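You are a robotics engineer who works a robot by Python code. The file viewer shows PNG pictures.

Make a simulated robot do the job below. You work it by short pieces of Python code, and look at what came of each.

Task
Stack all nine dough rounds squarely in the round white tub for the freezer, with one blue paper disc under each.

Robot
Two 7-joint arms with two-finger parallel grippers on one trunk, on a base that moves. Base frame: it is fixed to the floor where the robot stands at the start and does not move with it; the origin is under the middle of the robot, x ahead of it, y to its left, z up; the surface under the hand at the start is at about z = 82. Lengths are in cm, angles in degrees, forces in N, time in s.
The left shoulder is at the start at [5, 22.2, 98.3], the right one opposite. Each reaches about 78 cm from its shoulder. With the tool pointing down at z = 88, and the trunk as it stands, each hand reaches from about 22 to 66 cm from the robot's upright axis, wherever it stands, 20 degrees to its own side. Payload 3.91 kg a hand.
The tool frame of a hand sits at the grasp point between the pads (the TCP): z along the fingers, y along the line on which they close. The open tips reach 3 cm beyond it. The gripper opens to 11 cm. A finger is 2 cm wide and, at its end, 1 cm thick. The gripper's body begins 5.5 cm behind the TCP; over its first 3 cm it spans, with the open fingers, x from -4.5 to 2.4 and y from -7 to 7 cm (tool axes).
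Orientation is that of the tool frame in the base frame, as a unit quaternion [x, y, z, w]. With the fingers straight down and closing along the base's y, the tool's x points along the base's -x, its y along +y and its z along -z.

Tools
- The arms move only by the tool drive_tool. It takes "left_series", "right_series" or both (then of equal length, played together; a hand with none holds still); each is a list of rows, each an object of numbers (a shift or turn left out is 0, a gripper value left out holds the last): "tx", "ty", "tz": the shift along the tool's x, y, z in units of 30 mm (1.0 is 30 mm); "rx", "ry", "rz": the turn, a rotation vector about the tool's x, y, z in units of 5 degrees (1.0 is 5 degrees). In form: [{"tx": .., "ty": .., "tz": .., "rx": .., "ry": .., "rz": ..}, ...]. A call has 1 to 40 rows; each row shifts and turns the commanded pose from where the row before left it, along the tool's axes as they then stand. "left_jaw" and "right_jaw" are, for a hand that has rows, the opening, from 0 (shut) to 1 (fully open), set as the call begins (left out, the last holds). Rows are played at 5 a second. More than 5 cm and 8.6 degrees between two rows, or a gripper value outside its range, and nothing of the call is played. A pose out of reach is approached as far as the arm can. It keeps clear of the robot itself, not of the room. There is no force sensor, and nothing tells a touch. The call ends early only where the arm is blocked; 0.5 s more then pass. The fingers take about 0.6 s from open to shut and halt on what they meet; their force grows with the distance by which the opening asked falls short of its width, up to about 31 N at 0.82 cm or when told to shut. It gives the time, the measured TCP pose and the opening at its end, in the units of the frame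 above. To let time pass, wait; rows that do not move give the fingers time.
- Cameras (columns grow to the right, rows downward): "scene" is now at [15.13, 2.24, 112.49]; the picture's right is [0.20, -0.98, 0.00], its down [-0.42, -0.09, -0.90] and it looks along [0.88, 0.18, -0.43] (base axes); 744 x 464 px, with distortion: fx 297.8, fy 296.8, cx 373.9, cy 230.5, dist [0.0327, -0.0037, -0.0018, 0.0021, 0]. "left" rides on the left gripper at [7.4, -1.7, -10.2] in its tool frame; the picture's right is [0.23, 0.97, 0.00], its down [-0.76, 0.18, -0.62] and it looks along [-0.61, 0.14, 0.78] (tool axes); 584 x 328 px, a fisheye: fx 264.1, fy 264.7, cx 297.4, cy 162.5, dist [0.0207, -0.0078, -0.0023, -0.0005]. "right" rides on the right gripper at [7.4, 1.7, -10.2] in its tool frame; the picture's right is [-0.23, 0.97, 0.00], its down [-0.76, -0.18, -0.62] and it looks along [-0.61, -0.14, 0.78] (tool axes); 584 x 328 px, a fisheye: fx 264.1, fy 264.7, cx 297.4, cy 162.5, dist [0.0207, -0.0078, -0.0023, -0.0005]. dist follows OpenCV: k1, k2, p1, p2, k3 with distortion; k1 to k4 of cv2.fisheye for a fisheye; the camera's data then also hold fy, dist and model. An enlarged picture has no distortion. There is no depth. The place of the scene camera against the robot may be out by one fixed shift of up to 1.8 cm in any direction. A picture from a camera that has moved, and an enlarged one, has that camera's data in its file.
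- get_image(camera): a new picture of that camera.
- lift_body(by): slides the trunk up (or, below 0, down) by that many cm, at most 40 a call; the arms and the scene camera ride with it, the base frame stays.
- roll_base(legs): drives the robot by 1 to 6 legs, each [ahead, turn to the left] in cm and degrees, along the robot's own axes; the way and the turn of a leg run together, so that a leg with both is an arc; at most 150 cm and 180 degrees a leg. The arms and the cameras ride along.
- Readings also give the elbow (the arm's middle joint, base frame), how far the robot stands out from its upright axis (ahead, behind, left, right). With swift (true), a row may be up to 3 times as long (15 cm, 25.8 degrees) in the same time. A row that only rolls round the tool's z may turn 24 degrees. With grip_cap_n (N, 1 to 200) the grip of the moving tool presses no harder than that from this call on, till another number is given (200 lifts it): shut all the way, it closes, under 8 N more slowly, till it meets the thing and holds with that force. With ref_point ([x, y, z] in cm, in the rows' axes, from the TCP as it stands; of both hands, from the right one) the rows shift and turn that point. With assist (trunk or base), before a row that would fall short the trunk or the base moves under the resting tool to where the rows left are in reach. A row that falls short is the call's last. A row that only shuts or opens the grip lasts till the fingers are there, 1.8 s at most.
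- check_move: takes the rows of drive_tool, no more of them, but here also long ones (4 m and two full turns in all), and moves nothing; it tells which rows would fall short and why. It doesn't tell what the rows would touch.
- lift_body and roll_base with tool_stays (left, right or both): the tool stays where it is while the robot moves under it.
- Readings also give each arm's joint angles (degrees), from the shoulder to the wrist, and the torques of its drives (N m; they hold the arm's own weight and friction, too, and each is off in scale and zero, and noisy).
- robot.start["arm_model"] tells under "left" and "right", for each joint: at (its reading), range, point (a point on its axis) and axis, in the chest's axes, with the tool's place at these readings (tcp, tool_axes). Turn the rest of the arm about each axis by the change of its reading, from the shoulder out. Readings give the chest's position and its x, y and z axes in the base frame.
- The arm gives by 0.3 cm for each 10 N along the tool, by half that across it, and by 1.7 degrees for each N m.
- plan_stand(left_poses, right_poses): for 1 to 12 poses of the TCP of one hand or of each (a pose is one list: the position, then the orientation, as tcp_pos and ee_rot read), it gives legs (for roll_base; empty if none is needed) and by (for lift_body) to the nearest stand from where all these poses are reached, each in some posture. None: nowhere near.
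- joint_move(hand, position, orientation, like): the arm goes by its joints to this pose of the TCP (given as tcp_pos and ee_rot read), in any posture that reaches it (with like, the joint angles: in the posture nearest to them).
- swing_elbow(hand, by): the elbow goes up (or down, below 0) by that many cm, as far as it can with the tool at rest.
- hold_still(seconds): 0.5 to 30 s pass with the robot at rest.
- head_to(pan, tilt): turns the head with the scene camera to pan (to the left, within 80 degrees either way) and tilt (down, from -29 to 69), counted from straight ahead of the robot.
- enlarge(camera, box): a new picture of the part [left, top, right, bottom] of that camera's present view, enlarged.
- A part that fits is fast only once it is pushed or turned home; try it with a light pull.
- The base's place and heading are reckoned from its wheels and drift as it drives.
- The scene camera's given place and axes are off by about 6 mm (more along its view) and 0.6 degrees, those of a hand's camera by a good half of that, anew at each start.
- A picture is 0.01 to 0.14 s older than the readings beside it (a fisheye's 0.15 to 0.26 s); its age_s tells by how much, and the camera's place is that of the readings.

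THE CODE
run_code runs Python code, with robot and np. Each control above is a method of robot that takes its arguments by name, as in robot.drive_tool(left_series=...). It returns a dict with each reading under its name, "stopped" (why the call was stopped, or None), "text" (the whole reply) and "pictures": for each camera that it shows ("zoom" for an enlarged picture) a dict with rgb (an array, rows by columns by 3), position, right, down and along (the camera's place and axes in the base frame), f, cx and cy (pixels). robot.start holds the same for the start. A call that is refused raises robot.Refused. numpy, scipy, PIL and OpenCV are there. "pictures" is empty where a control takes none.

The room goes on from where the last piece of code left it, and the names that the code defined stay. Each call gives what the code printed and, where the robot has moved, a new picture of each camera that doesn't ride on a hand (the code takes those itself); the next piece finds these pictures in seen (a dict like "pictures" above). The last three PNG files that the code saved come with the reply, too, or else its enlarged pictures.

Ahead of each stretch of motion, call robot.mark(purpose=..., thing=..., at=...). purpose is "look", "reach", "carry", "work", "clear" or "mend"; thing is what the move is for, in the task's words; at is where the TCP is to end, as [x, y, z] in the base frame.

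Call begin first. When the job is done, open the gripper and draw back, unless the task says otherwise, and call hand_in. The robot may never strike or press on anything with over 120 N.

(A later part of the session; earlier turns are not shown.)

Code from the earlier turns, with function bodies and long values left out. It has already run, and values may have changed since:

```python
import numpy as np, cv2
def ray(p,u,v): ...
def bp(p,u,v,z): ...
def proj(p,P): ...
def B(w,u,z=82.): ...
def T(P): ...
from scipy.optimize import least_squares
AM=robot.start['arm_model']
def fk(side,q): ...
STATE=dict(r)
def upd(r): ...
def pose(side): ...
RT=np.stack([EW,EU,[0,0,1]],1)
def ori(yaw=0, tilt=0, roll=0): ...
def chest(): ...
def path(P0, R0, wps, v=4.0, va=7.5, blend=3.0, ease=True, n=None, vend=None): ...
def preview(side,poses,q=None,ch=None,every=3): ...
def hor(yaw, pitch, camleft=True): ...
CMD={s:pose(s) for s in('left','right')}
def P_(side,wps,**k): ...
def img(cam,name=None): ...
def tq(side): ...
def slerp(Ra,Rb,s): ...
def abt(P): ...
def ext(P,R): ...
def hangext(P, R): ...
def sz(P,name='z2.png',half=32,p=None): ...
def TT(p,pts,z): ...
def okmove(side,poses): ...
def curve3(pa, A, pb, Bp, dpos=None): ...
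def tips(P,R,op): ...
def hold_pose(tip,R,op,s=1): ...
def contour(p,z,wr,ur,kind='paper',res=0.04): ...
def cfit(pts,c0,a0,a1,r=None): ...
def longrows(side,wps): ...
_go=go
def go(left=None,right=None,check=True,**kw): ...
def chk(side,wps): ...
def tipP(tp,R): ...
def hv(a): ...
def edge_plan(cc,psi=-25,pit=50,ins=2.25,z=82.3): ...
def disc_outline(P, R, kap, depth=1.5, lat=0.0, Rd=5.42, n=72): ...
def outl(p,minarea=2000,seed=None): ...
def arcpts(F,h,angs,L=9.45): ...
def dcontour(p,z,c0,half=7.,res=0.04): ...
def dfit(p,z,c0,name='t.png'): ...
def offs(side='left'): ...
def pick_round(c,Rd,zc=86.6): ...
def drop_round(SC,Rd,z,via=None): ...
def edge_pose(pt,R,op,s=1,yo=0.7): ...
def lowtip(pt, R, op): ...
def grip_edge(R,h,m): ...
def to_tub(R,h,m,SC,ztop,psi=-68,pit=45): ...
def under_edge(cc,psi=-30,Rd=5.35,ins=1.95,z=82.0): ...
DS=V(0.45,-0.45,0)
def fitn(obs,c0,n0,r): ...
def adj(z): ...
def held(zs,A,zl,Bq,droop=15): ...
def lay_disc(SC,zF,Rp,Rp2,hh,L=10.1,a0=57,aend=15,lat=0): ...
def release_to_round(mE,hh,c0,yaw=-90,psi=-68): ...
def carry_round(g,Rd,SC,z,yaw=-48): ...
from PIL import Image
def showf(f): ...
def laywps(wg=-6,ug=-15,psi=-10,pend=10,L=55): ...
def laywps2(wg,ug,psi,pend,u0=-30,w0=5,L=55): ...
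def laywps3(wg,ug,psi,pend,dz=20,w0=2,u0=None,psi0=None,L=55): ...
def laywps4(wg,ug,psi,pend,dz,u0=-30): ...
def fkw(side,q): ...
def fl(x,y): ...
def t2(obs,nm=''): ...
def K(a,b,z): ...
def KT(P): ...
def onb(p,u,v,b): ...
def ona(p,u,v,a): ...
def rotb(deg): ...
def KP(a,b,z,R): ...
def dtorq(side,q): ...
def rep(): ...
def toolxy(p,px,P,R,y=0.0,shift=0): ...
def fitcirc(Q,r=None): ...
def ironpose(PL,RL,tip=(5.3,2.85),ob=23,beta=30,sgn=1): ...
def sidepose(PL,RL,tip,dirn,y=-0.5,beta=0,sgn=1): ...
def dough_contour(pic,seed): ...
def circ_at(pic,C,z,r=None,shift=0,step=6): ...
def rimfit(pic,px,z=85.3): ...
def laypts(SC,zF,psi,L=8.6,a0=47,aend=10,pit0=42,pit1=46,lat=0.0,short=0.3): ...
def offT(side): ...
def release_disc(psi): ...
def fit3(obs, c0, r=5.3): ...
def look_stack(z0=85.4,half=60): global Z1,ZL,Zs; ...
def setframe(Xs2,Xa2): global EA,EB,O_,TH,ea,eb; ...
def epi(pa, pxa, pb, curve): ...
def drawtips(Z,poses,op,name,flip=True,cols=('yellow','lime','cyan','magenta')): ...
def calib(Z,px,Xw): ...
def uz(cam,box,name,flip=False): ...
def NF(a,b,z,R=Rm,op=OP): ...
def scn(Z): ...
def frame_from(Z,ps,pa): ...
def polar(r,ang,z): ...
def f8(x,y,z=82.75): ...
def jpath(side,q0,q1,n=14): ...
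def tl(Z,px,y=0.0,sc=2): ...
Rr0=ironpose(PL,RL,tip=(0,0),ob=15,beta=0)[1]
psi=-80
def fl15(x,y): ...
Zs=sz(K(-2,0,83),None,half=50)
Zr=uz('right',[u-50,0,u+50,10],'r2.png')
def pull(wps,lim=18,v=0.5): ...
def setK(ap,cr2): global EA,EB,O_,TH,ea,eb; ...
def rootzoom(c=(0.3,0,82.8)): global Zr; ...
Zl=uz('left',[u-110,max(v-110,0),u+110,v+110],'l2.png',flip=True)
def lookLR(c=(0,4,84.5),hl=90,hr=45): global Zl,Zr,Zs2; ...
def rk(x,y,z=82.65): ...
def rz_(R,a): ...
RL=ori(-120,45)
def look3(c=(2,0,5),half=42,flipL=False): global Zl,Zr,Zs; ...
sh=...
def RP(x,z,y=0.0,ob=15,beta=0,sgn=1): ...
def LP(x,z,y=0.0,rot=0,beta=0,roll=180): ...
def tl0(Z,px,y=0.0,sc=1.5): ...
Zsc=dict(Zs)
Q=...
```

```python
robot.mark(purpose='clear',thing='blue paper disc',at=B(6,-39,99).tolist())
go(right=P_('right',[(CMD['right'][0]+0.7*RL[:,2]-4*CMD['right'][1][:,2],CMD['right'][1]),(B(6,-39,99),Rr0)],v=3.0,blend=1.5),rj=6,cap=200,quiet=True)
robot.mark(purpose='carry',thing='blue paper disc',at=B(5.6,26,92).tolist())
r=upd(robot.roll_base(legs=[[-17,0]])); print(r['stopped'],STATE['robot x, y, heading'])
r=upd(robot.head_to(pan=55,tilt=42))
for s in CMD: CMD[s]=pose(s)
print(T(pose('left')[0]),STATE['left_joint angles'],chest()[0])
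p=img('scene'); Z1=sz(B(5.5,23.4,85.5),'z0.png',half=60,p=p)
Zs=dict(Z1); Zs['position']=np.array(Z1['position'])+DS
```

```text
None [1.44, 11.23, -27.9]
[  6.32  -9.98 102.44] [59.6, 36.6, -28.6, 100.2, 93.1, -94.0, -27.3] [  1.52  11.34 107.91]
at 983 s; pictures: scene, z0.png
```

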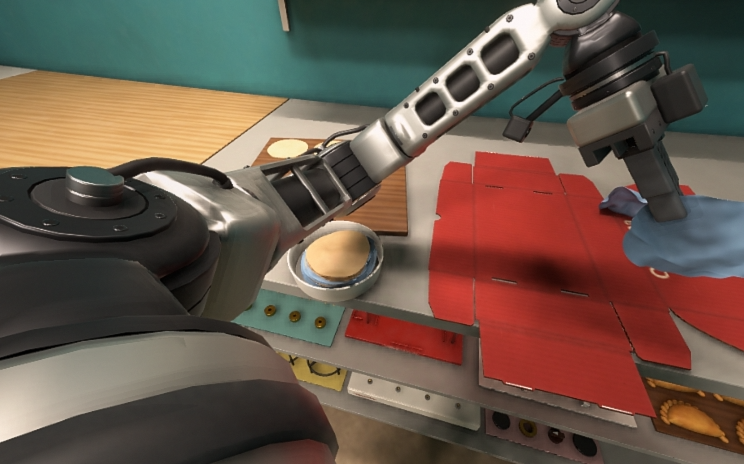

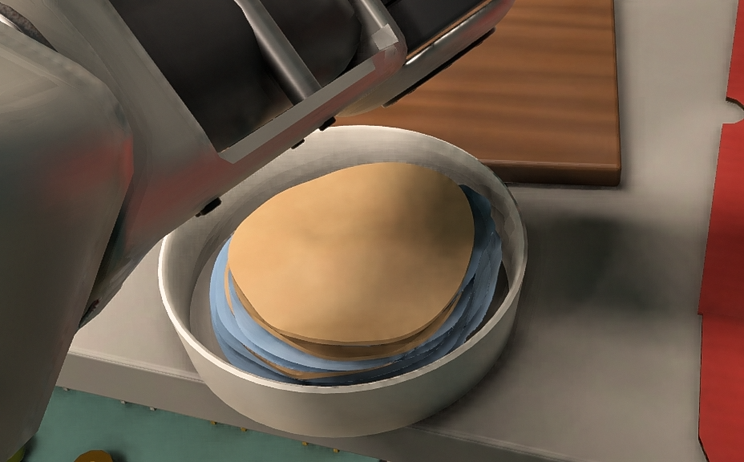

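```python
rimpx=[(159,270),(175,215),(350,126),(450,145),(510,197),(527,255),(497,330),(422,378),(332,392),(232,370),(178,322)]
Q=np.array([T(bp(Zs,u,v,85.3))[:2] for u,v in rimpx]); cT=fitcirc(Q)[0]; print(cT)
SC=cT[:2]+np.array([0.08,-0.35]); print(SC)
lp=laypts(SC+np.array([0.2,0.35]),85.6,psi,L=8.5,a0=42); pre=tipP(lp[0][0]+np.array([0,0,5.0]),lp[0][1])
R0=CMD['left'][1]
robot.mark(purpose='carry',thing='blue paper disc',at=tipP(*lp[-1])[0].tolist())
go(left=P_('left',[(B(7,8,101.5),slerp(R0,pre[1],0.5)),pre],v=3.5,blend=3),quiet=True); print(STATE['left_joint angles'],offT('left'))
Z1=sz(B(5.5,21.4,89),'z0.png',half=75)
ZL=uz('left',[190,0,400,190],'z1.png')
```

```text
[ 5.28 23.87  7.41]
[ 5.36 23.52]
[-31.6, 38.6, 81.8, 130.9, 110.1, -104.8, -122.3] [ 0.02  0.09 -0.06]
at 987 s; pictures: scene, z0.png, z1.png
```

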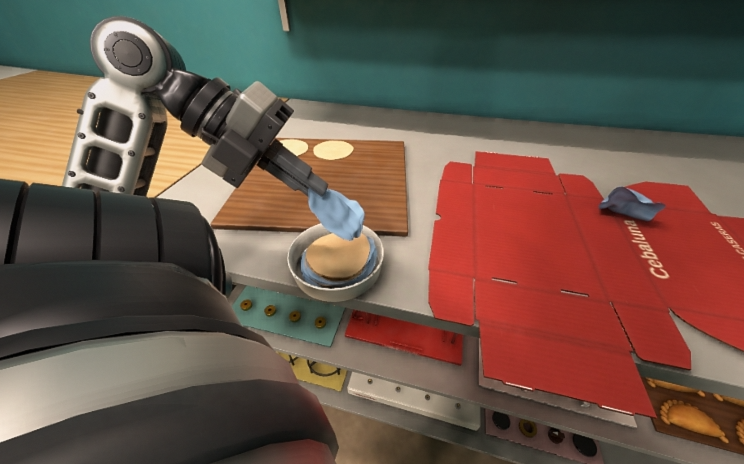

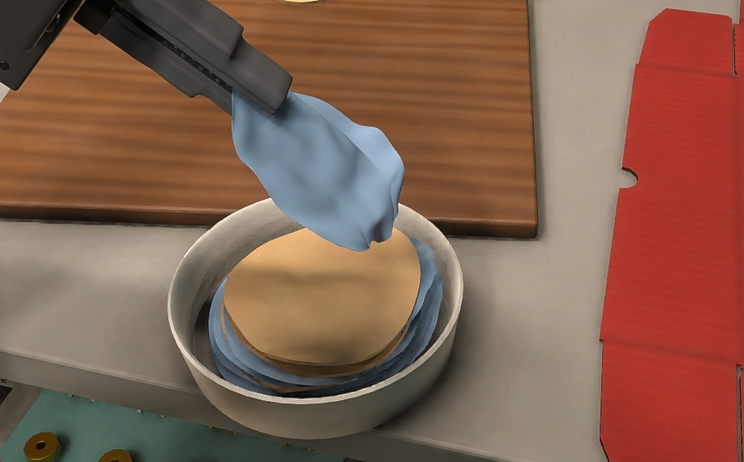

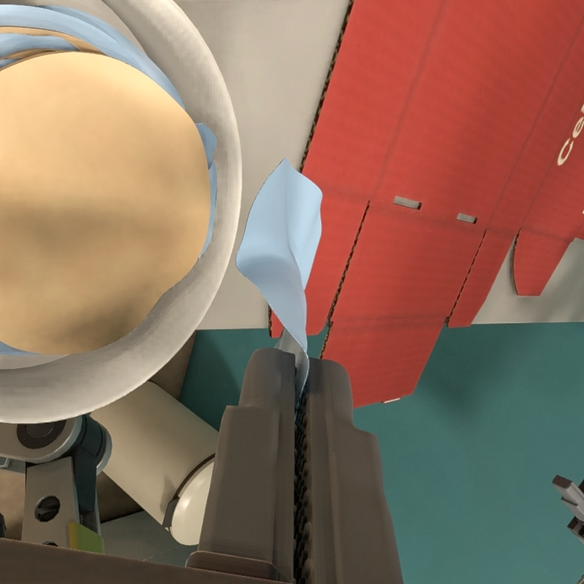

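```python
print(T(np.array(STATE['left_elbow'])))
o_=offT('left'); pl=P_('left',[tipP(x[0]-o_,x[1]) for x in lp],v=1.5,blend=0.8)
preview('left',pl,every=3); print(chk('left',pl))
q=np.array(STATE['left_joint angles']); c,C=chest(); _,_,pts_=fk('left',q); print([T(c+C@p).round(0) for p in pts_])
```

```text
[-15.03  46.9   88.91]
0 [ 5.  27.  97.8] [ -32.   38.   81.  131.  109. -105. -123.] 0.0 elbow [-15.  47.  89.]
3 [ 5.  27.  93.5] [ -32.   31.   76.  131.  103. -103. -131.] 0.0 elbow [-18.  46.  87.]
6 [ 4.7 28.5 89.7] [ -35.   26.   73.  130.   97. -103. -138.] 0.0 elbow [-21.  45.  86.]
7 [ 4.7 28.5 89.2] [ -35.   26.   73.  130.   97. -103. -139.] 0.0 elbow [-21.  45.  86.]
every row is in reach
[array([-24.,  19., 108.]), array([-20.,  24., 108.]), array([-19.,  31., 102.]), array([-15.,  47.,  89.]), array([-9., 46., 96.]), array([  3.,  41., 111.]), array([  3.,  37., 107.])]
at 987 s; pictures: scene
```

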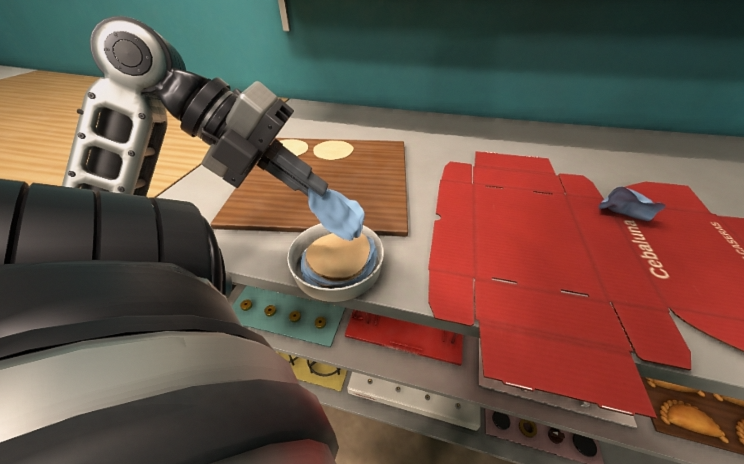

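```python
go(left=pl,quiet=True); print(T(pose('left')[0]+3*pose('left')[1][:,2]),lp[-1][0],T(np.array(STATE['left_elbow'])))
look_stack()
```

```text
[ 5.1  26.3  87.17] [ 5.08 26.56 87.02] [-21.93  46.96  88.71]
at 989 s; pictures: scene, z0.png, z1.png
```

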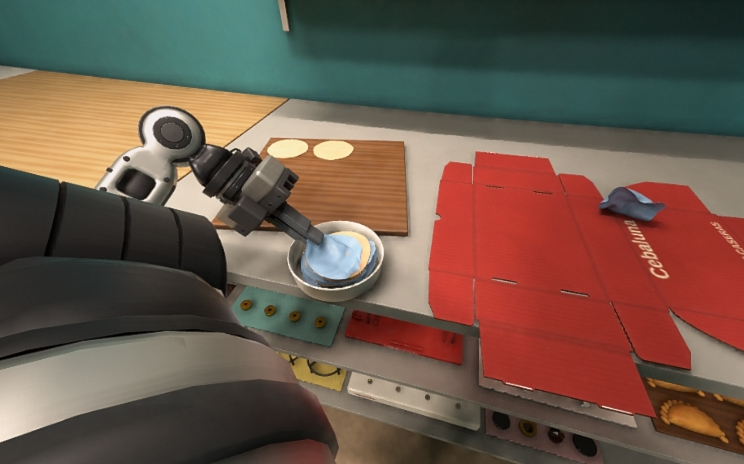

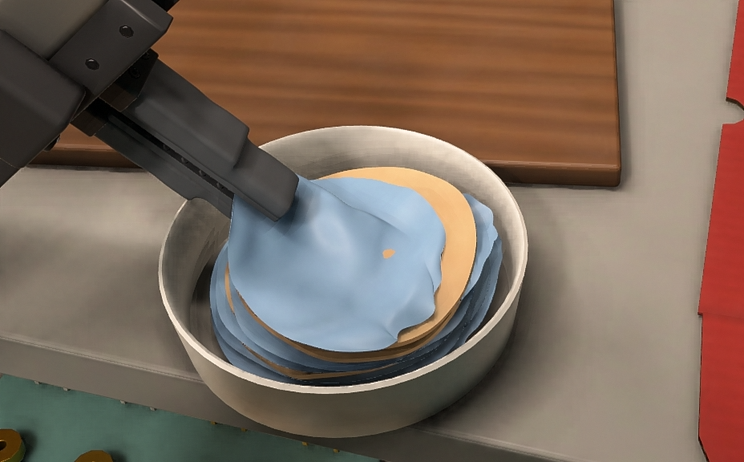

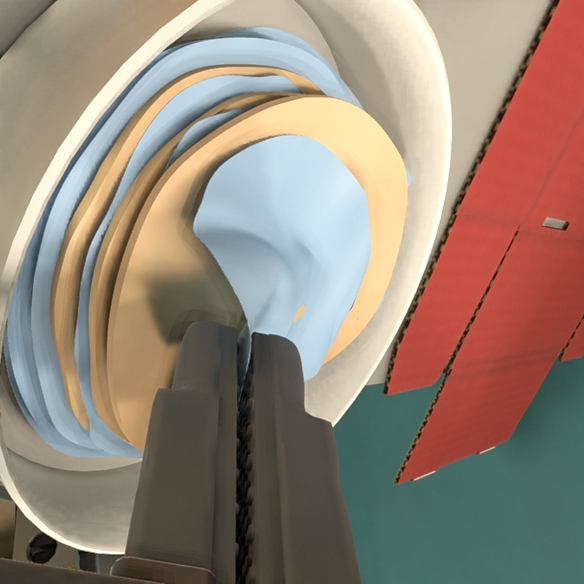

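```python
robot.mark(purpose='mend',thing='blue paper disc',at=tipP(*lp[-1])[0].tolist())
tp0=lp[0][0]+np.array([0,0,4.5]); Rc=lp[0][1]
wps=[tipP(lp[2][0]+np.array([0,0,0.8]),lp[2][1]),tipP(tp0,Rc)]+[tipP(tp0+np.array([0,0,0.6]),rz_(Rc,-a)) for a in (45,90,135)]+[tipP(tp0,rz_(Rc,-180))]
pl=P_('left',wps,v=1.8,va=8.2,blend=0.6); print(len(pl),chk('left',pl)); preview('left',pl,every=5)
lpF=[(x[0],rz_(x[1],-180)) for x in lp]
print(chk('left',(pl+path(*pl[-1],[tipP(*x) for x in lpF],v=2.5))[:40]))
```

```text
29 every row is in reach
0 [ 4.7 28.5 89.8] [ -42.   29.   73.  130.  100.  -96. -139.] 0.0 elbow [-22.  47.  89.]
5 [ 5.  27.  97.8] [ -41.   39.   83.  131.  112.  -97. -124.] 0.0 elbow [-17.  49.  91.]
10 [ 5.  27.  98.4] [-48.  40.  86. 131. 115. -93. -85.] 0.0 elbow [-18.  50.  93.]
15 [ 5.  27.  98.4] [-56.  41.  88. 131. 118. -87. -48.] 0.0 elbow [-20.  52.  96.]
20 [ 5.  27.  98.4] [-64.  41.  90. 131. 121. -81. -11.] 0.0 elbow [-21.  53.  99.]
25 [ 5. 27. 98.] [-66.  40.  90. 131. 121. -80.  28.] 0.0 elbow [-21.  53.  99.]
28 [ 5.  27.  97.8] [-66.  40.  90. 131. 121. -80.  45.] 0.0 elbow [-21.  53.  99.]
every row is in reach
at 989 s; pictures: scene
```

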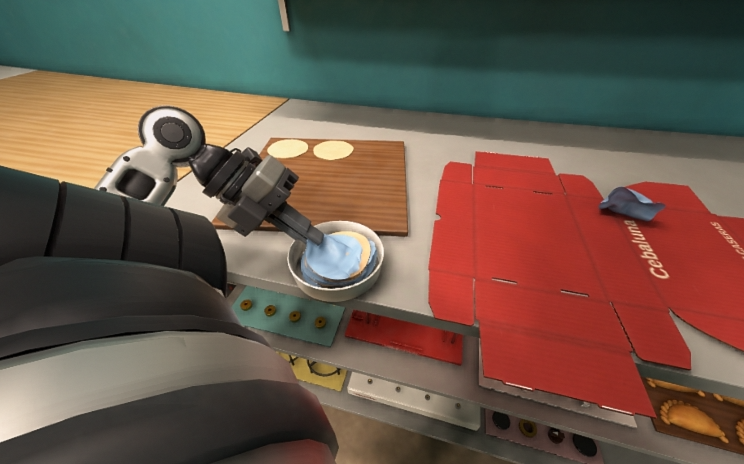

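```python
go(left=pl,quiet=True); print(STATE['left_joint angles'],T(np.array(STATE['left_elbow'])),offT('left'))
Z1=sz(B(5.5,21.4,89),'z0.png',half=75)
ZL=uz('left',[190,0,400,190],'z1.png')
```

```text
[-47.9, 39.5, 84.9, 130.8, 114.4, -92.4, 51.7] [-18.53  50.2   93.1 ] [0.21 0.09 0.14]
at 995 s; pictures: scene, z0.png, z1.png
```

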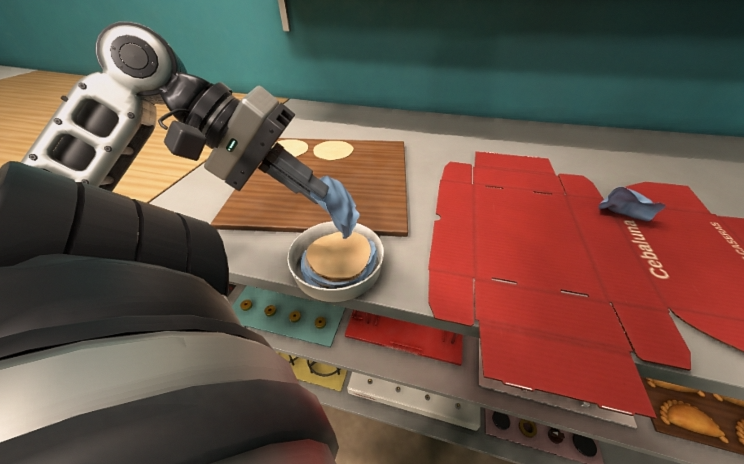

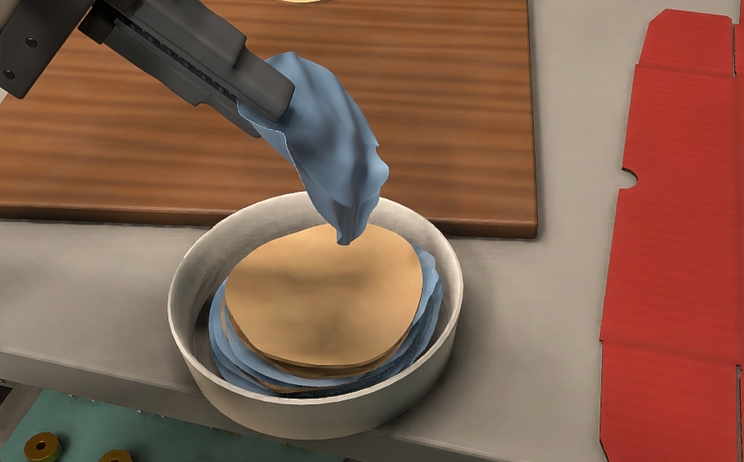

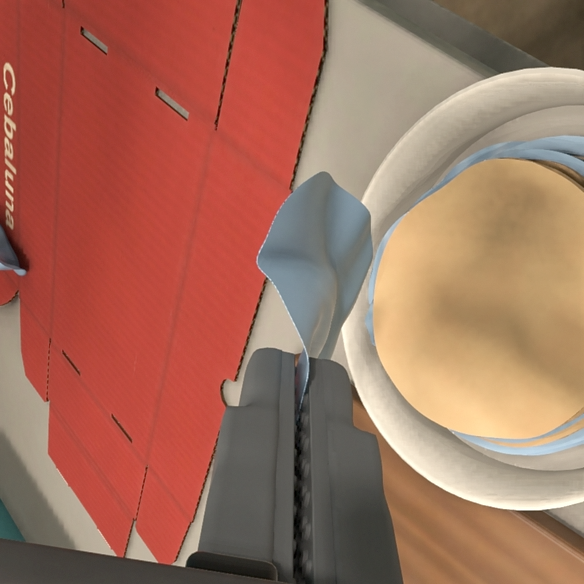

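```python
Zs=dict(Z1); Zs['position']=np.array(Z1['position'])+DS
Pm,Rm_=pose('left'); tipm=Pm+3*Rm_[:,2]
rimL=[(303,395),(305,350),(285,305),(258,262),(272,215),(300,188),(325,172),(345,190),(368,205),(372,250),(358,290),(340,335),(333,355)]
for q in [(240,108),(262,128),(288,140),(297,175),(320,213),(337,230),(345,245),(362,230),(378,195),(388,172),(378,147),(360,105),(335,75),(292,53)]:
    X,e=epi(Zs,q,ZL,rimL); print(q,'tool',(Rm_.T@(X-tipm)).round(1),'bench',T(X).round(1),e,proj(ZL,X)[0].round())
top=[(226,295),(245,258),(300,232),(370,226),(408,245),(422,280),(410,325),(375,358),(320,365),(265,350),(236,325)]
print(fit3([(Zs,top),(ZL,[(374,300),(385,240),(420,200),(460,168),(510,158),(560,172),(400,395),(450,430),(500,439),(560,422)])],[5.3,23.4,85.1],5.07))
```

```text
(240, 108) tool [ 2.  -0.3 -1.6] bench [ 3.5 25.6 97.2] 0.3 [305. 357.]
(262, 128) tool [ 3.9 -1.5 -0.8] bench [ 1.9 23.9 97.6] 0.1 [264. 241.]
(288, 140) tool [ 3.5 -1.5  0.4] bench [ 2.4 23.1 96.8] 0.1 [264. 241.]
(297, 175) tool [1.8 1.1 2.3] bench [ 4.  23.6 93.6] 0.3 [352. 306.]
(320, 213) tool [ 4.4 -0.1  3.3] bench [ 1.7 21.7 93.8] 0.1 [334. 180.]
(337, 230) tool [2.8 1.6 5.1] bench [ 3.3 21.7 91.3] 0.1 [371. 241.]
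(345, 245) tool [3.6 1.3 5.5] bench [ 2.6 21.1 91.3] 2.1 [369. 205.]
(362, 230) tool [ 4.1 -0.3  5.3] bench [ 2.3 20.2 92.6] 0.6 [320. 175.]
(378, 195) tool [ 2.8 -1.4  5.1] bench [ 3.6 19.8 93.6] 0.3 [272. 215.]
(388, 172) tool [-2.   0.8  6.7] bench [ 8.4 20.9 90.9] 0.4 [305. 357.]
(378, 147) tool [-3.2  0.9  5.9] bench [ 9.4 21.7 91.4] 7.2 [300. 397.]
(360, 105) tool [-2.5  0.   3.8] bench [ 8.6 22.6 93.4] 60.7 [279. 407.]
(335, 75) tool [-1.7 -0.6  1.7] bench [ 7.5 23.5 95.2] 95.6 [263. 414.]
(292, 53) tool [-0.3 -0.9 -0.6] bench [ 5.9 24.8 97.1] 111.1 [254. 418.]
(array([ 5.41, 23.3 , 85.13,  0.01,  0.04]), 0.17)
at 995 s; pictures: none, as the robot has not moved
```

```python
RL=ori(-120,45); PL=B(6.5,-9.5,101.0)
R0=CMD['left'][1]
pl=P_('left',[(B(7,9,101.5),slerp(R0,RL,0.5)),(PL,RL)],v=3.5,blend=3); print(len(pl),chk('left',pl)); preview('left',pl,every=2)
pr=path(*CMD['right'],[RP(-9.5,5.8,0,10)],n=len(pl)); print(chk('right',pr))
```

```text
18 every row is in reach
0 [ 5.1 26.3 97.9] [-47.  40.  84. 132. 114. -92.  51.] 0.0 elbow [-18.  50.  93.]
2 [ 5.5 22.1 98.8] [-44.  46.  77. 133. 114. -87.  43.] 0.0 elbow [-15.  50.  94.]
4 [ 6.  17.8 99.7] [-40.  54.  69. 132. 114. -81.  35.] 0.0 elbow [-11.  50.  95.]
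6 [  6.5  13.4 100.6] [-36.  64.  61. 130. 115. -74.  24.] 0.0 elbow [-6. 49. 98.]
8 [  6.9   9.  101.4] [-34.  76.  52. 127. 119. -66.  11.] 0.0 elbow [ -2.  48. 103.]
10 [  6.9   4.5 101.4] [-36.  90.  47. 123. 126. -55.  -5.] 0.0 elbow [  1.  46. 108.]
12 [  6.8   0.  101.3] [-44. 104.  49. 117. 135. -49. -22.] 0.0 elbow [  4.  42. 113.]
14 [  6.6  -4.5 101.1] [-52. 116.  54. 111. 140. -47. -37.] 0.0 elbow [  6.  36. 116.]
16 [  6.5  -8.8 101. ] [-57. 126.  59. 103. 141. -49. -49.] 0.0 elbow [  8.  31. 117.]
17 [  6.5  -9.5 101. ] [-58. 128.  60. 101. 141. -49. -51.] 0.0 elbow [  8.  30. 117.]
every row is in reach
at 995 s; pictures: scene
```

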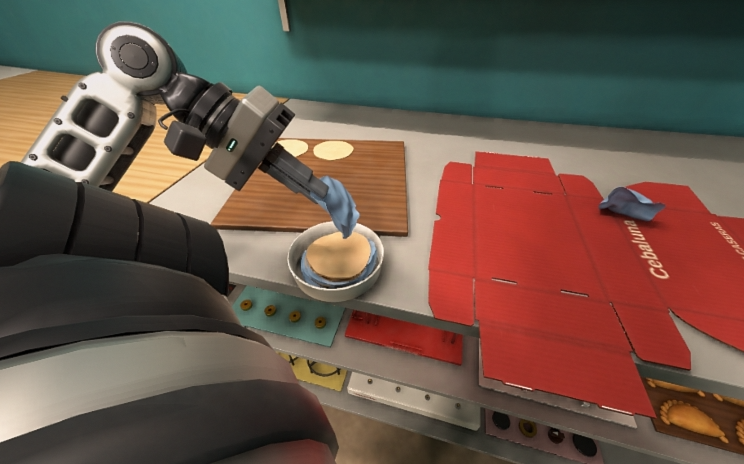

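```python
for q0 in ([-31.6,38.6,81.8,130.9,110.1,-104.8,58],[-20,38,78,131,106,-112,62]):
    print('start',q0); preview('left',pl,q=q0,every=3)
print(AM['left']['axis'][0],AM['left']['axis'][1],AM['left']['at'])
```

```text
start [-31.6, 38.6, 81.8, 130.9, 110.1, -104.8, 58]
0 [ 5.1 26.3 97.9] [ -31.   38.   80.  132.  109. -104.   56.] 0.0 elbow [-15.  47.  89.]
3 [ 5.8 19.9 99.2] [-24.  46.  66. 133. 109. -96.  44.] 0.0 elbow [-11.  46.  90.]
6 [  6.5  13.4 100.6] [-16.  57.  49. 130. 109. -86.  29.] 0.0 elbow [-5. 46. 93.]
9 [  6.9   6.8 101.4] [ -2.  74.  23. 125. 114. -71.  10.] 0.0 elbow [  0.  45. 100.]
12 [  6.8   0.  101.3] [ 38.  60. -13. 118. 104. -80.  -3.] 0.0 elbow [ 5. 37. 97.]
15 [  6.6  -6.7 101.1] [ 53.  45. -27. 107.  97. -88. -21.] 0.0 elbow [ 8. 28. 96.]
17 [  6.5  -9.5 101. ] [ 58.  39. -31. 101.  94. -91. -29.] 0.0 elbow [ 8. 25. 97.]
start [-20, 38, 78, 131, 106, -112, 62]
0 [ 5.1 26.3 97.9] [ -20.   37.   77.  132.  107. -113.   59.] 0.0 elbow [-13.  44.  86.]
3 [ 5.8 19.9 99.2] [ -13.   42.   63.  133.  106. -105.   47.] 0.0 elbow [-9. 43. 87.]
6 [  6.5  13.4 100.6] [ -3.  49.  44. 130. 105. -96.  32.] 0.0 elbow [-4. 42. 90.]
9 [  6.9   6.8 101.4] [ 14.  55.  19. 125. 103. -89.  16.] 0.0 elbow [ 1. 39. 93.]
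12 [  6.8   0.  101.3] [ 35.  49.  -4. 118.  98. -92.  -1.] 0.0 elbow [ 5. 33. 93.]
15 [  6.6  -6.7 101.1] [ 50.  38. -18. 107.  91. -96. -20.] 0.0 elbow [ 7. 25. 94.]
17 [  6.5  -9.5 101. ] [ 54.  34. -23. 101.  89. -97. -29.] 0.0 elbow [ 7. 22. 95.]
[0.0, -1.0, 0.0] [0.9709, 0.0, -0.2393] [-13.85, 140.87, 46.24, 100.07, 142.9, -98.07, 42.04]
at 995 s; pictures: none, as the robot has not moved
```

```python
robot.mark(purpose='mend',thing='blue paper disc',at=PL.tolist())
r=upd(robot.swing_elbow(hand='left',by=-5)); print(r['stopped'],STATE['left_joint angles'],T(np.array(STATE['left_elbow'])),offT('left'))
pr=path(*CMD['right'],[RP(-10.5,6.0,0,10)],n=len(pl))
go(left=pl,right=pr,rj=5,quiet=True); print(STATE['left_joint angles'],T(np.array(STATE['left_elbow'])),offT('left'),offT('right'))
r=upd(robot.head_to(pan=12,tilt=36))
look3((0,0,6),flipL=True)
```

```text
None [-29.2, 37.7, 80.7, 130.8, 109.0, -106.5, 57.3] [-14.97  46.39  88.06] [0.22 0.09 0.14]
[59.8, 41.9, -34.1, 101.4, 96.3, -87.9, -29.3] [ 8.26 25.87 98.01] [0.08 0.05 0.09] [-0.22  0.02 -0.11]
at 1001 s; pictures: scene, s.png, l.png, r.png
```

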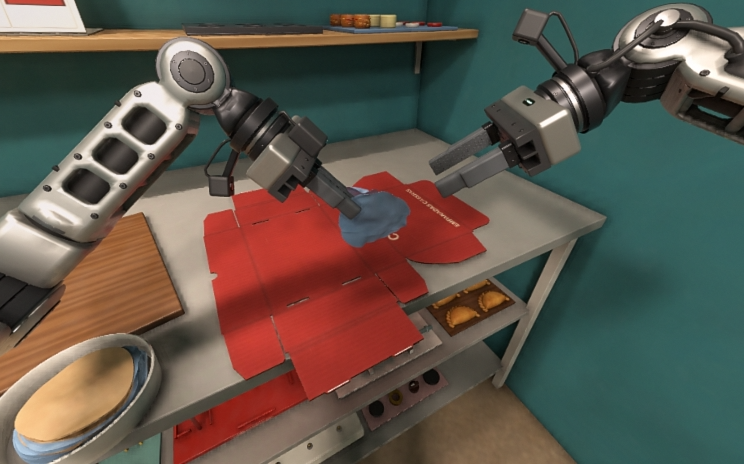

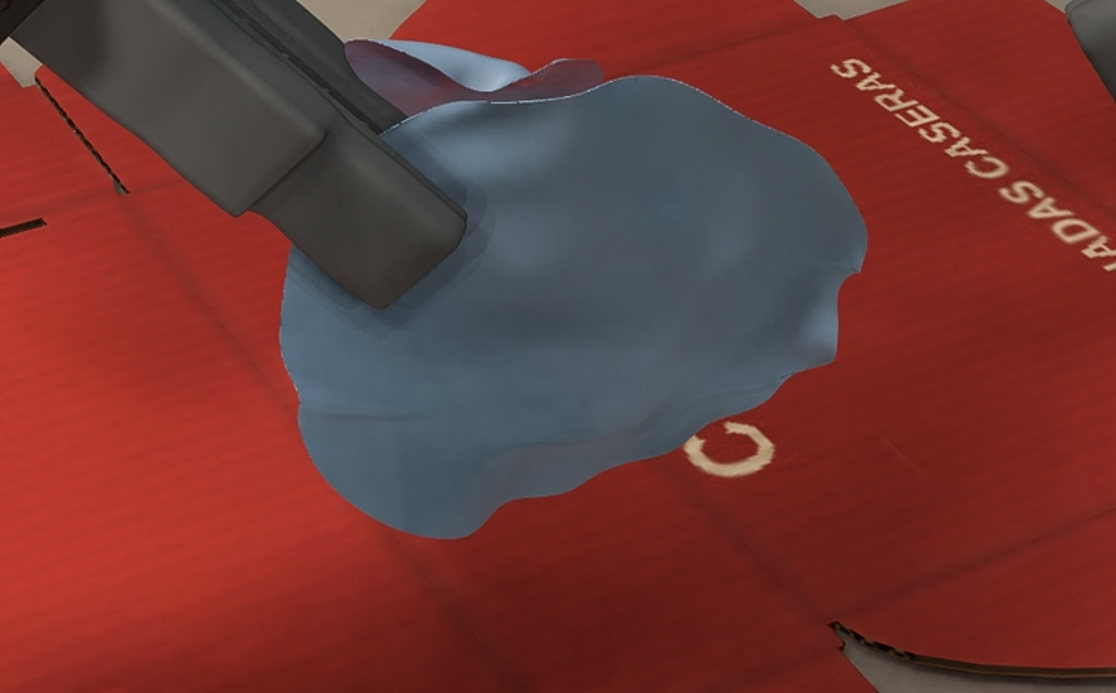

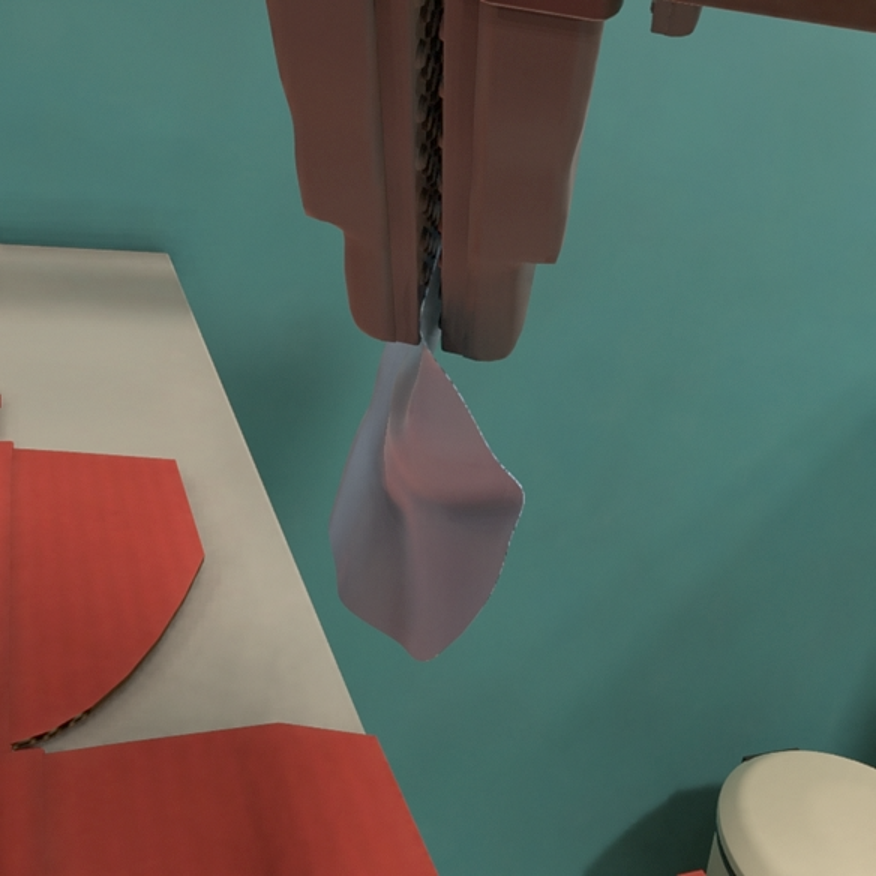

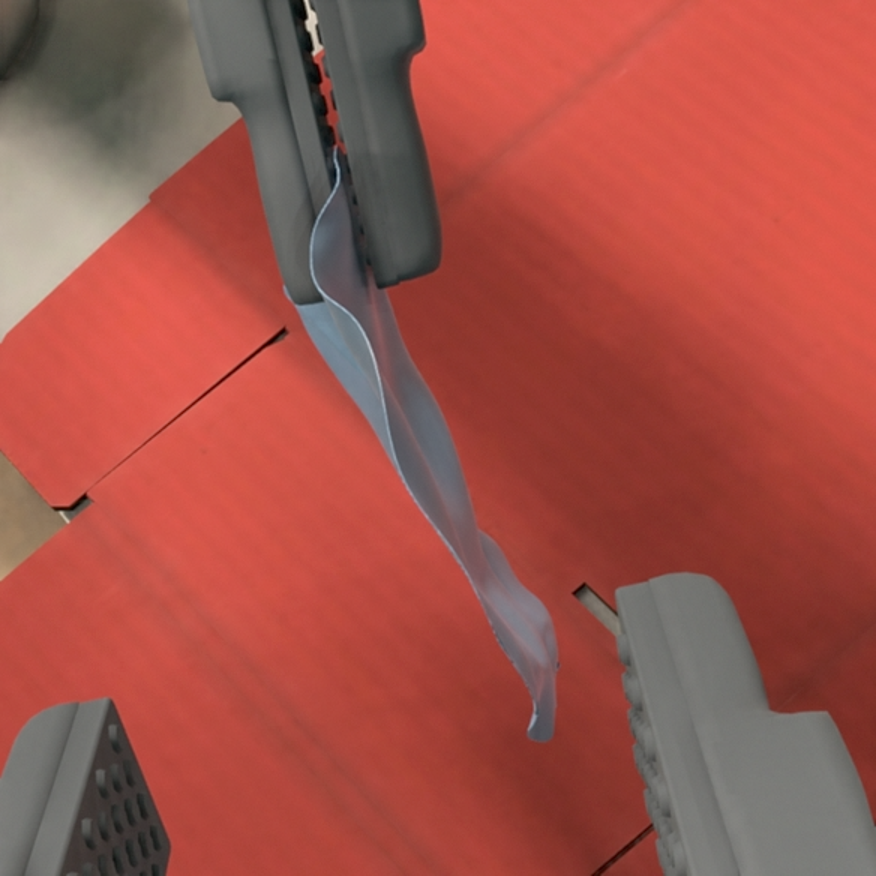

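```python
import inspect
print(pose('left'), pose('right'))
```

```text
(array([ 49.36,   1.49, 101.08]), array([[ 0.21,  0.96, -0.21],
       [ 0.67, -0.3 , -0.68],
       [-0.71,  0.  , -0.71]])) (array([ 44.89, -12.12, 105.77]), array([[ 0.17,  0.96,  0.24],
       [ 0.55, -0.3 ,  0.78],
       [ 0.82, -0.  , -0.57]]))
at 1001 s; pictures: none, as the robot has not moved
```

```python
look3(c=(0,0,6))
print(STATE.keys() if hasattr(STATE,'keys') else STATE)
```

```text
dict_keys(['stopped', 'text', 'time_s', 'left_tcp_pos', 'left_ee_rot', 'left_width', 'left_joint angles', 'left_joint torques', 'left_elbow', 'right_tcp_pos', 'right_ee_rot', 'right_width', 'right_joint angles', 'right_joint torques', 'right_elbow', 'trunk travel left (down, up)', 'robot x, y, heading', 'stands out', 'chest position', 'chest axes', 'head pan, tilt', 'pictures', "right joints allow a turn about the tool's z of", 'stopped in leg 2', "left joints allow a turn about the tool's z of", 'right hand out of reach, approached as far as the arm can', 'left hand out of reach, approached as far as the arm can', 'stopped in row 3 (right hand)'])
at 1001 s; pictures: s.png, l.png, r.png
```

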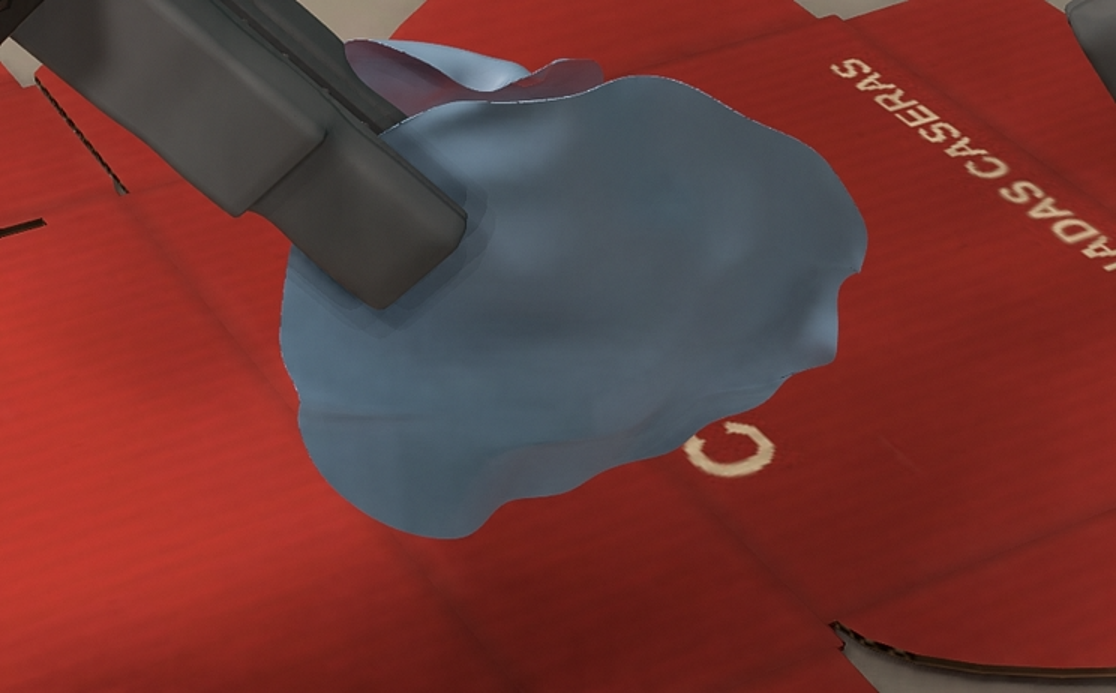

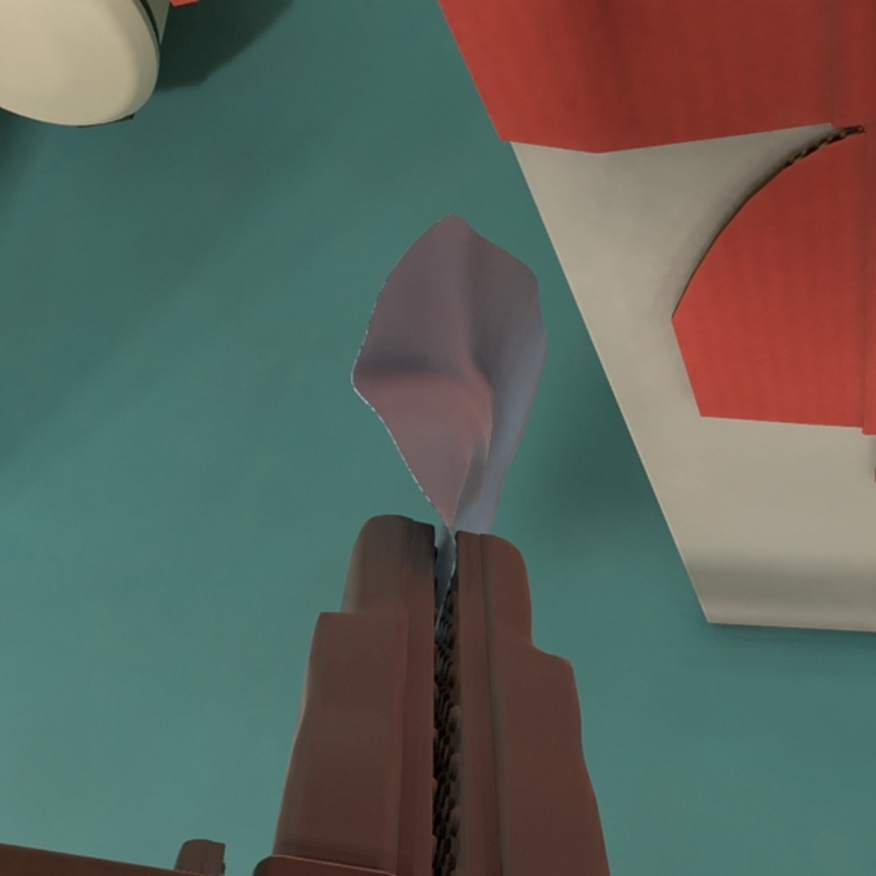

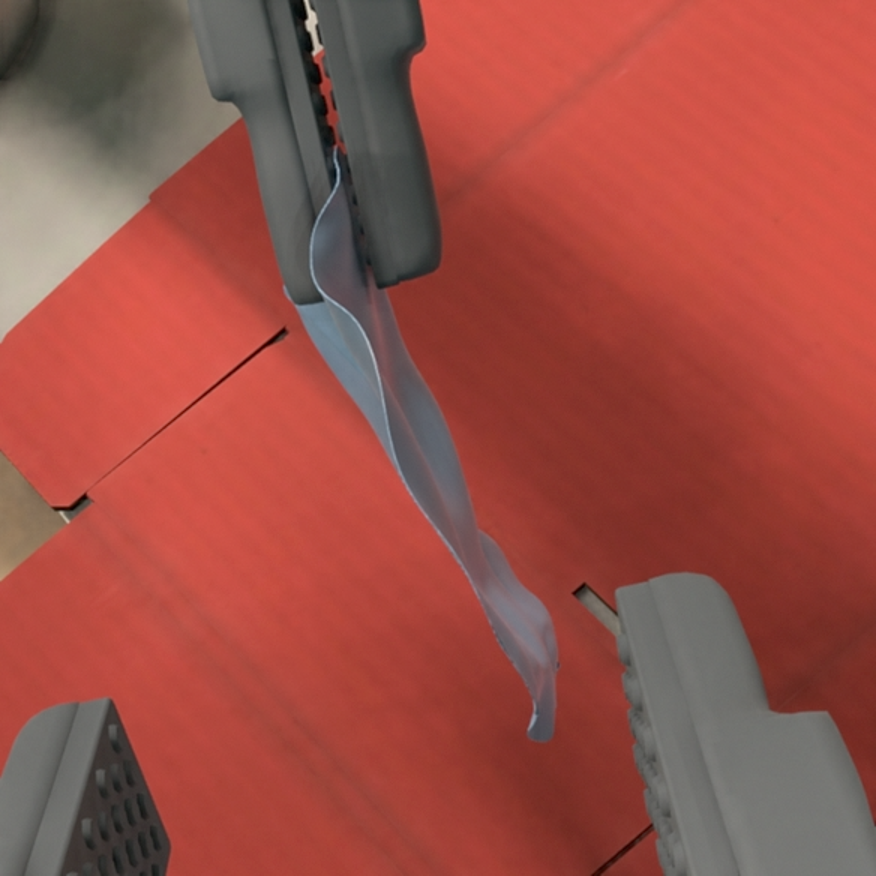

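```python
px=[(382,132),(420,112),(470,100),(540,98),(590,88),(640,77),(700,88),(750,120),(810,147),(850,195),(868,240),(858,272),(838,295),(833,358),(790,376),(760,405),(690,445),(630,468),(570,492),(505,502),(470,535),(420,535),(360,512),(315,465),(298,405),(281,340),(283,290),(290,245)]
for y in (0,1.0):
    Q=tl0(Zs,px,y); print(y,Q.tolist()); print(fitcirc(Q))
print(T(chest()[0]) if isinstance(chest(),tuple) else chest())
print(STATE['robot x, y, heading'],STATE['left_elbow'],STATE['left_joint angles'])
```

```text
0 [[-0.93, 1.03], [-1.63, 1.2], [-2.35, 1.61], [-3.16, 2.35], [-3.85, 2.77], [-4.55, 3.18], [-5.08, 3.97], [-5.26, 4.93], [-5.61, 5.95], [-5.48, 7.06], [-5.13, 7.91], [-4.6, 8.26], [-4.07, 8.37], [-3.17, 9.27], [-2.4, 9.05], [-1.63, 9.14], [-0.18, 8.94], [0.92, 8.58], [2.05, 8.23], [3.03, 7.59], [4.02, 7.68], [4.67, 7.06], [5.05, 5.96], [4.84, 4.71], [4.08, 3.65], [3.26, 2.55], [2.48, 1.91], [1.72, 1.41]]
(array([-0.45,  5.29,  4.61]), array([-0.32, -0.35, -0.47, -0.61, -0.38,  0.  ,  0.21,  0.21,  0.59,  0.72,  0.75,  0.49,  0.14,  0.21, -0.37, -0.58, -0.94, -1.04, -0.74, -0.43,  0.47,
        0.82,  0.94,  0.72,  0.22,  0.01, -0.13, -0.16]))
1.0 [[-0.44, 1.35], [-1.16, 1.53], [-1.91, 1.95], [-2.75, 2.71], [-3.45, 3.15], [-4.17, 3.56], [-4.72, 4.38], [-4.9, 5.37], [-5.26, 6.42], [-5.13, 7.56], [-4.77, 8.43], [-4.23, 8.8], [-3.68, 8.92], [-2.75, 9.84], [-1.96, 9.61], [-1.16, 9.71], [0.33, 9.49], [1.46, 9.12], [2.62, 8.76], [3.63, 8.11], [4.65, 8.2], [5.32, 7.56], [5.71, 6.43], [5.5, 5.14], [4.71, 4.05], [3.87, 2.92], [3.06, 2.26], [2.29, 1.74]]
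(array([0.04, 5.74, 4.74]), array([-0.33, -0.36, -0.48, -0.62, -0.39,  0.  ,  0.21,  0.22,  0.61,  0.74,  0.77,  0.52,  0.16,  0.22, -0.38, -0.59, -0.98, -1.07, -0.77, -0.44,  0.48,
        0.84,  0.97,  0.75,  0.22,  0.01, -0.14, -0.16]))
[-37.99  10.76 107.99]
[1.67, 11.26, -27.6] [43.21, 36.3, 98.01] [59.8, 41.9, -34.0, 101.5, 96.3, -87.9, -29.2]
at 1001 s; pictures: none, as the robot has not moved
```

```python
def planepx(Z,px,P0,n,sc=1.5,shift=0):
    o=np.array(Z['position'])+shift; out=[]
    for u,v in px:
        d=ray(Z,u/sc,v/sc); t=((P0-o)@n)/(d@n); out.append(o+t*d)
    return np.array(out)
print(Zs['rgb'].shape,Zl['rgb'].shape,Zr['rgb'].shape)
# calibrate the scene view on the near fingertip corners
tips=[PL+RL@np.array([1.0,-1.0,3.0]),PL+RL@np.array([-1.0,-1.0,3.0])]
Zc,sh=calib(Zs,[(383/1.5,308/1.5),(467/1.5,222/1.5)],tips); print('shift',sh)
for ang in (10,15,20,25):
    a=np.radians(ang); n=RL@np.array([0,np.cos(a),-np.sin(a)]); P0=PL+RL@np.array([0,0,3.0]); e=RL@np.array([0,np.sin(a),np.cos(a)])
    X=planepx(Zc,px,P0,n); Q=np.c_[(X-P0)@RL[:,0],(X-P0)@e]
    f=lambda x:np.linalg.norm(Q-x[:2],axis=1)-x[2]
    s=least_squares(f,[0,3,5.3]); print(ang,s.x.round(2),s.fun.round(1).tolist())
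scl=876/Zl['rgb'].shape[1]; scr=876/Zr['rgb'].shape[1]
curveS=[(u/1.5,v/1.5) for u,v in px]
for q in [(410,468),(353,378),(372,315),(405,255),(450,215),(495,245),(535,275),(547,345)]:
    X,e=epi(Zl,(q[0]/scl,q[1]/scl),Zc,curveS[11:]); print('L',q,(RL.T@(X-PL)).round(2),e)
for q in [(337,190),(312,255),(330,300),(372,350),(392,455),(430,520),(470,580),(500,635),(535,690),(535,738)]:
    X,e=epi(Zr,(q[0]/scr,q[1]/scr),Zc,curveS[:15]); print('R',q,(RL.T@(X-PL)).round(2),e)
```

```text
(462, 744, 3) (584, 584, 3) (584, 584, 3)
shift [-0.1  -0.01 -0.14]
10 [-0.11  2.79  4.88] [-0.1, -0.1, -0.2, -0.4, -0.2, 0.1, 0.2, 0.1, 0.4, 0.5, 0.5, 0.3, -0.0, 0.2, -0.3, -0.5, -0.7, -0.8, -0.5, -0.3, 0.6, 0.9, 0.8, 0.5, -0.1, -0.2, -0.3, -0.2]
15 [0.04 3.03 5.08] [0.1, 0.1, -0.0, -0.3, -0.2, 0.1, 0.1, -0.1, 0.2, 0.3, 0.4, 0.2, -0.1, 0.3, -0.3, -0.4, -0.6, -0.7, -0.4, -0.3, 0.7, 0.9, 0.7, 0.3, -0.3, -0.4, -0.3, -0.2]
20 [0.22 3.34 5.34] [0.4, 0.4, 0.2, -0.2, -0.1, 0.1, 0.1, -0.2, -0.0, 0.1, 0.2, 0.1, -0.2, 0.4, -0.2, -0.2, -0.4, -0.5, -0.3, -0.2, 0.8, 0.8, 0.6, 0.0, -0.5, -0.5, -0.4, -0.1]
25 [0.44 3.75 5.69] [0.7, 0.7, 0.5, 0.0, 0.0, 0.2, -0.0, -0.4, -0.3, -0.2, 0.0, -0.1, -0.3, 0.5, -0.0, 0.0, -0.1, -0.3, -0.1, -0.2, 0.8, 0.8, 0.3, -0.3, -0.9, -0.7, -0.4, 0.0]
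L (410, 468) [-1.   -0.38  9.01] 0.0
L (353, 378) [ 1.06 -1.8   7.46] 0.3
L (372, 315) [ 3.33 -1.69  3.44] 0.0
L (405, 255) [ 3.96 -1.4   4.18] 0.2
L (450, 215) [ 4.01 -0.78  7.09] 0.5
L (495, 245) [ 4.35 -0.27  4.18] 0.2
L (535, 275) [3.12 0.99 8.68] 0.3
L (547, 345) [1.72 1.73 9.78] 0.2
R (337, 190) [-2.02 -0.28  1.49] 0.5
R (312, 255) [-3.24 -0.69  2.15] 1.0
R (330, 300) [-3.87 -0.52  2.68] 0.3
R (372, 350) [-4.49 -0.08  3.33] 0.8
R (392, 455) [-5.1  -0.07  4.55] 0.4
R (430, 520) [-5.18  0.24  5.46] 1.2
R (470, 580) [-5.28  0.6   6.31] 0.2
R (500, 635) [-5.16  0.84  7.16] 0.7
R (535, 690) [-4.87  1.16  8.13] 0.4
R (535, 738) [-3.19  0.98  9.5 ] 0.4
at 1001 s; pictures: none, as the robot has not moved
```

```python
def laypts2(SC,zF,psi,L=8.5,a0=42,aend=10,pit0=24,pit1=26,roll=-180,lat=0.0,short=0.3):
    hh=hv(psi); F=np.r_[np.array(SC)[:2],zF]+5.35*hh+lat*hv(psi+90); out=[]
    for s in np.linspace(0,1,4):
        a=np.radians(a0+(aend-a0)*s); Ls=L-short*s*s
        out.append((F-Ls*np.cos(a)*hh+np.array([0,0,Ls*np.sin(a)]),rz_(hor(psi,pit0+(pit1-pit0)*s),roll)))
    return out
for psi in (-100,-90,-80,-70):
    lp=laypts2(SC,85.6,psi)
    pre=tipP(lp[0][0]+np.array([0,0,4]),lp[0][1])
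    pth=P_('left',[pre]+[tipP(*x) for x in lp],v=3)
    print('psi',psi,len(pth)); preview('left',pth,every=5)
```

```text
psi -100 19
0 [  6.5  -8.7 100.9] [ 59.  43. -33. 102.  97. -88. -28.] 0.0 elbow [ 8. 26. 98.]
5 [ 6.3  3.9 99.4] [ 21.  71.  -6. 117. 121. -72. -11.] 0.0 elbow [  3.  42. 100.]
10 [ 6.1 16.6 97.8] [-22.  50.  50. 120. 122. -91.  14.] 0.0 elbow [-9. 46. 91.]
15 [ 6.  27.3 94. ] [ -36.   37.   68.  113.  124. -101.   26.] 0.0 elbow [-17.  47.  89.]
18 [ 6.3 28.9 88.3] [ -36.   33.   64.  108.  117. -102.   16.] 0.0 elbow [-18.  47.  88.]
psi -90 20
0 [  6.5  -8.7 100.9] [ 59.  43. -33. 102.  97. -87. -27.] 0.0 elbow [ 8. 26. 98.]
5 [ 6.1  3.  99.5] [ 20.  70.  -4. 119. 117. -69.  -9.] 0.0 elbow [ 2. 42. 99.]
10 [ 5.7 15.  98. ] [-22.  47.  50. 126. 118. -86.  15.] 0.0 elbow [-9. 46. 90.]
15 [ 5.4 26.5 96. ] [-37.  33.  73. 121. 122. -95.  33.] 0.0 elbow [-19.  47.  89.]
19 [ 5.4 28.9 88.3] [-39.  26.  68. 115. 115. -97.  21.] 0.0 elbow [-22.  46.  87.]
psi -80 21
0 [  6.5  -8.8 100.9] [ 59.  43. -33. 103.  97. -87. -27.] 0.0 elbow [ 8. 26. 98.]
5 [ 5.9  2.2 99.6] [ 19.  69.  -4. 121. 114. -67.  -8.] 0.0 elbow [ 2. 42. 98.]
10 [ 5.4 13.5 98.2] [-23.  46.  49. 130. 113. -80.  16.] 0.0 elbow [-10.  46.  89.]
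15 [ 4.8 24.7 96.8] [-38.  29.  75. 129. 118. -88.  36.] 0.0 elbow [-20.  46.  88.]
20 [ 4.4 28.9 88.3] [-41.  19.  71. 122. 111. -91.  25.] 0.0 elbow [-26.  45.  87.]
psi -70 22
0 [  6.5  -8.8 100.9] [ 58.  43. -33. 103.  97. -87. -27.] 0.0 elbow [ 8. 26. 98.]
5 [ 5.8  1.5 99.6] [ 19.  68.  -3. 122. 112. -65.  -7.] 0.0 elbow [ 2. 42. 98.]
10 [ 5.1 12.  98.4] [-23.  44.  48. 134. 109. -75.  17.] 0.0 elbow [-11.  45.  89.]
15 [ 4.4 22.6 97.1] [-38.  26.  74. 136. 113. -81.  37.] 0.0 elbow [-22.  46.  87.]
20 [ 3.5 28.5 89.2] [-43.  12.  73. 129. 108. -84.  31.] 0.0 elbow [-29.  43.  87.]
21 [ 3.5 28.6 88.3] [-43.  12.  72. 129. 108. -84.  29.] 0.0 elbow [-29.  43.  87.]
at 1001 s; pictures: none, as the robot has not moved
```

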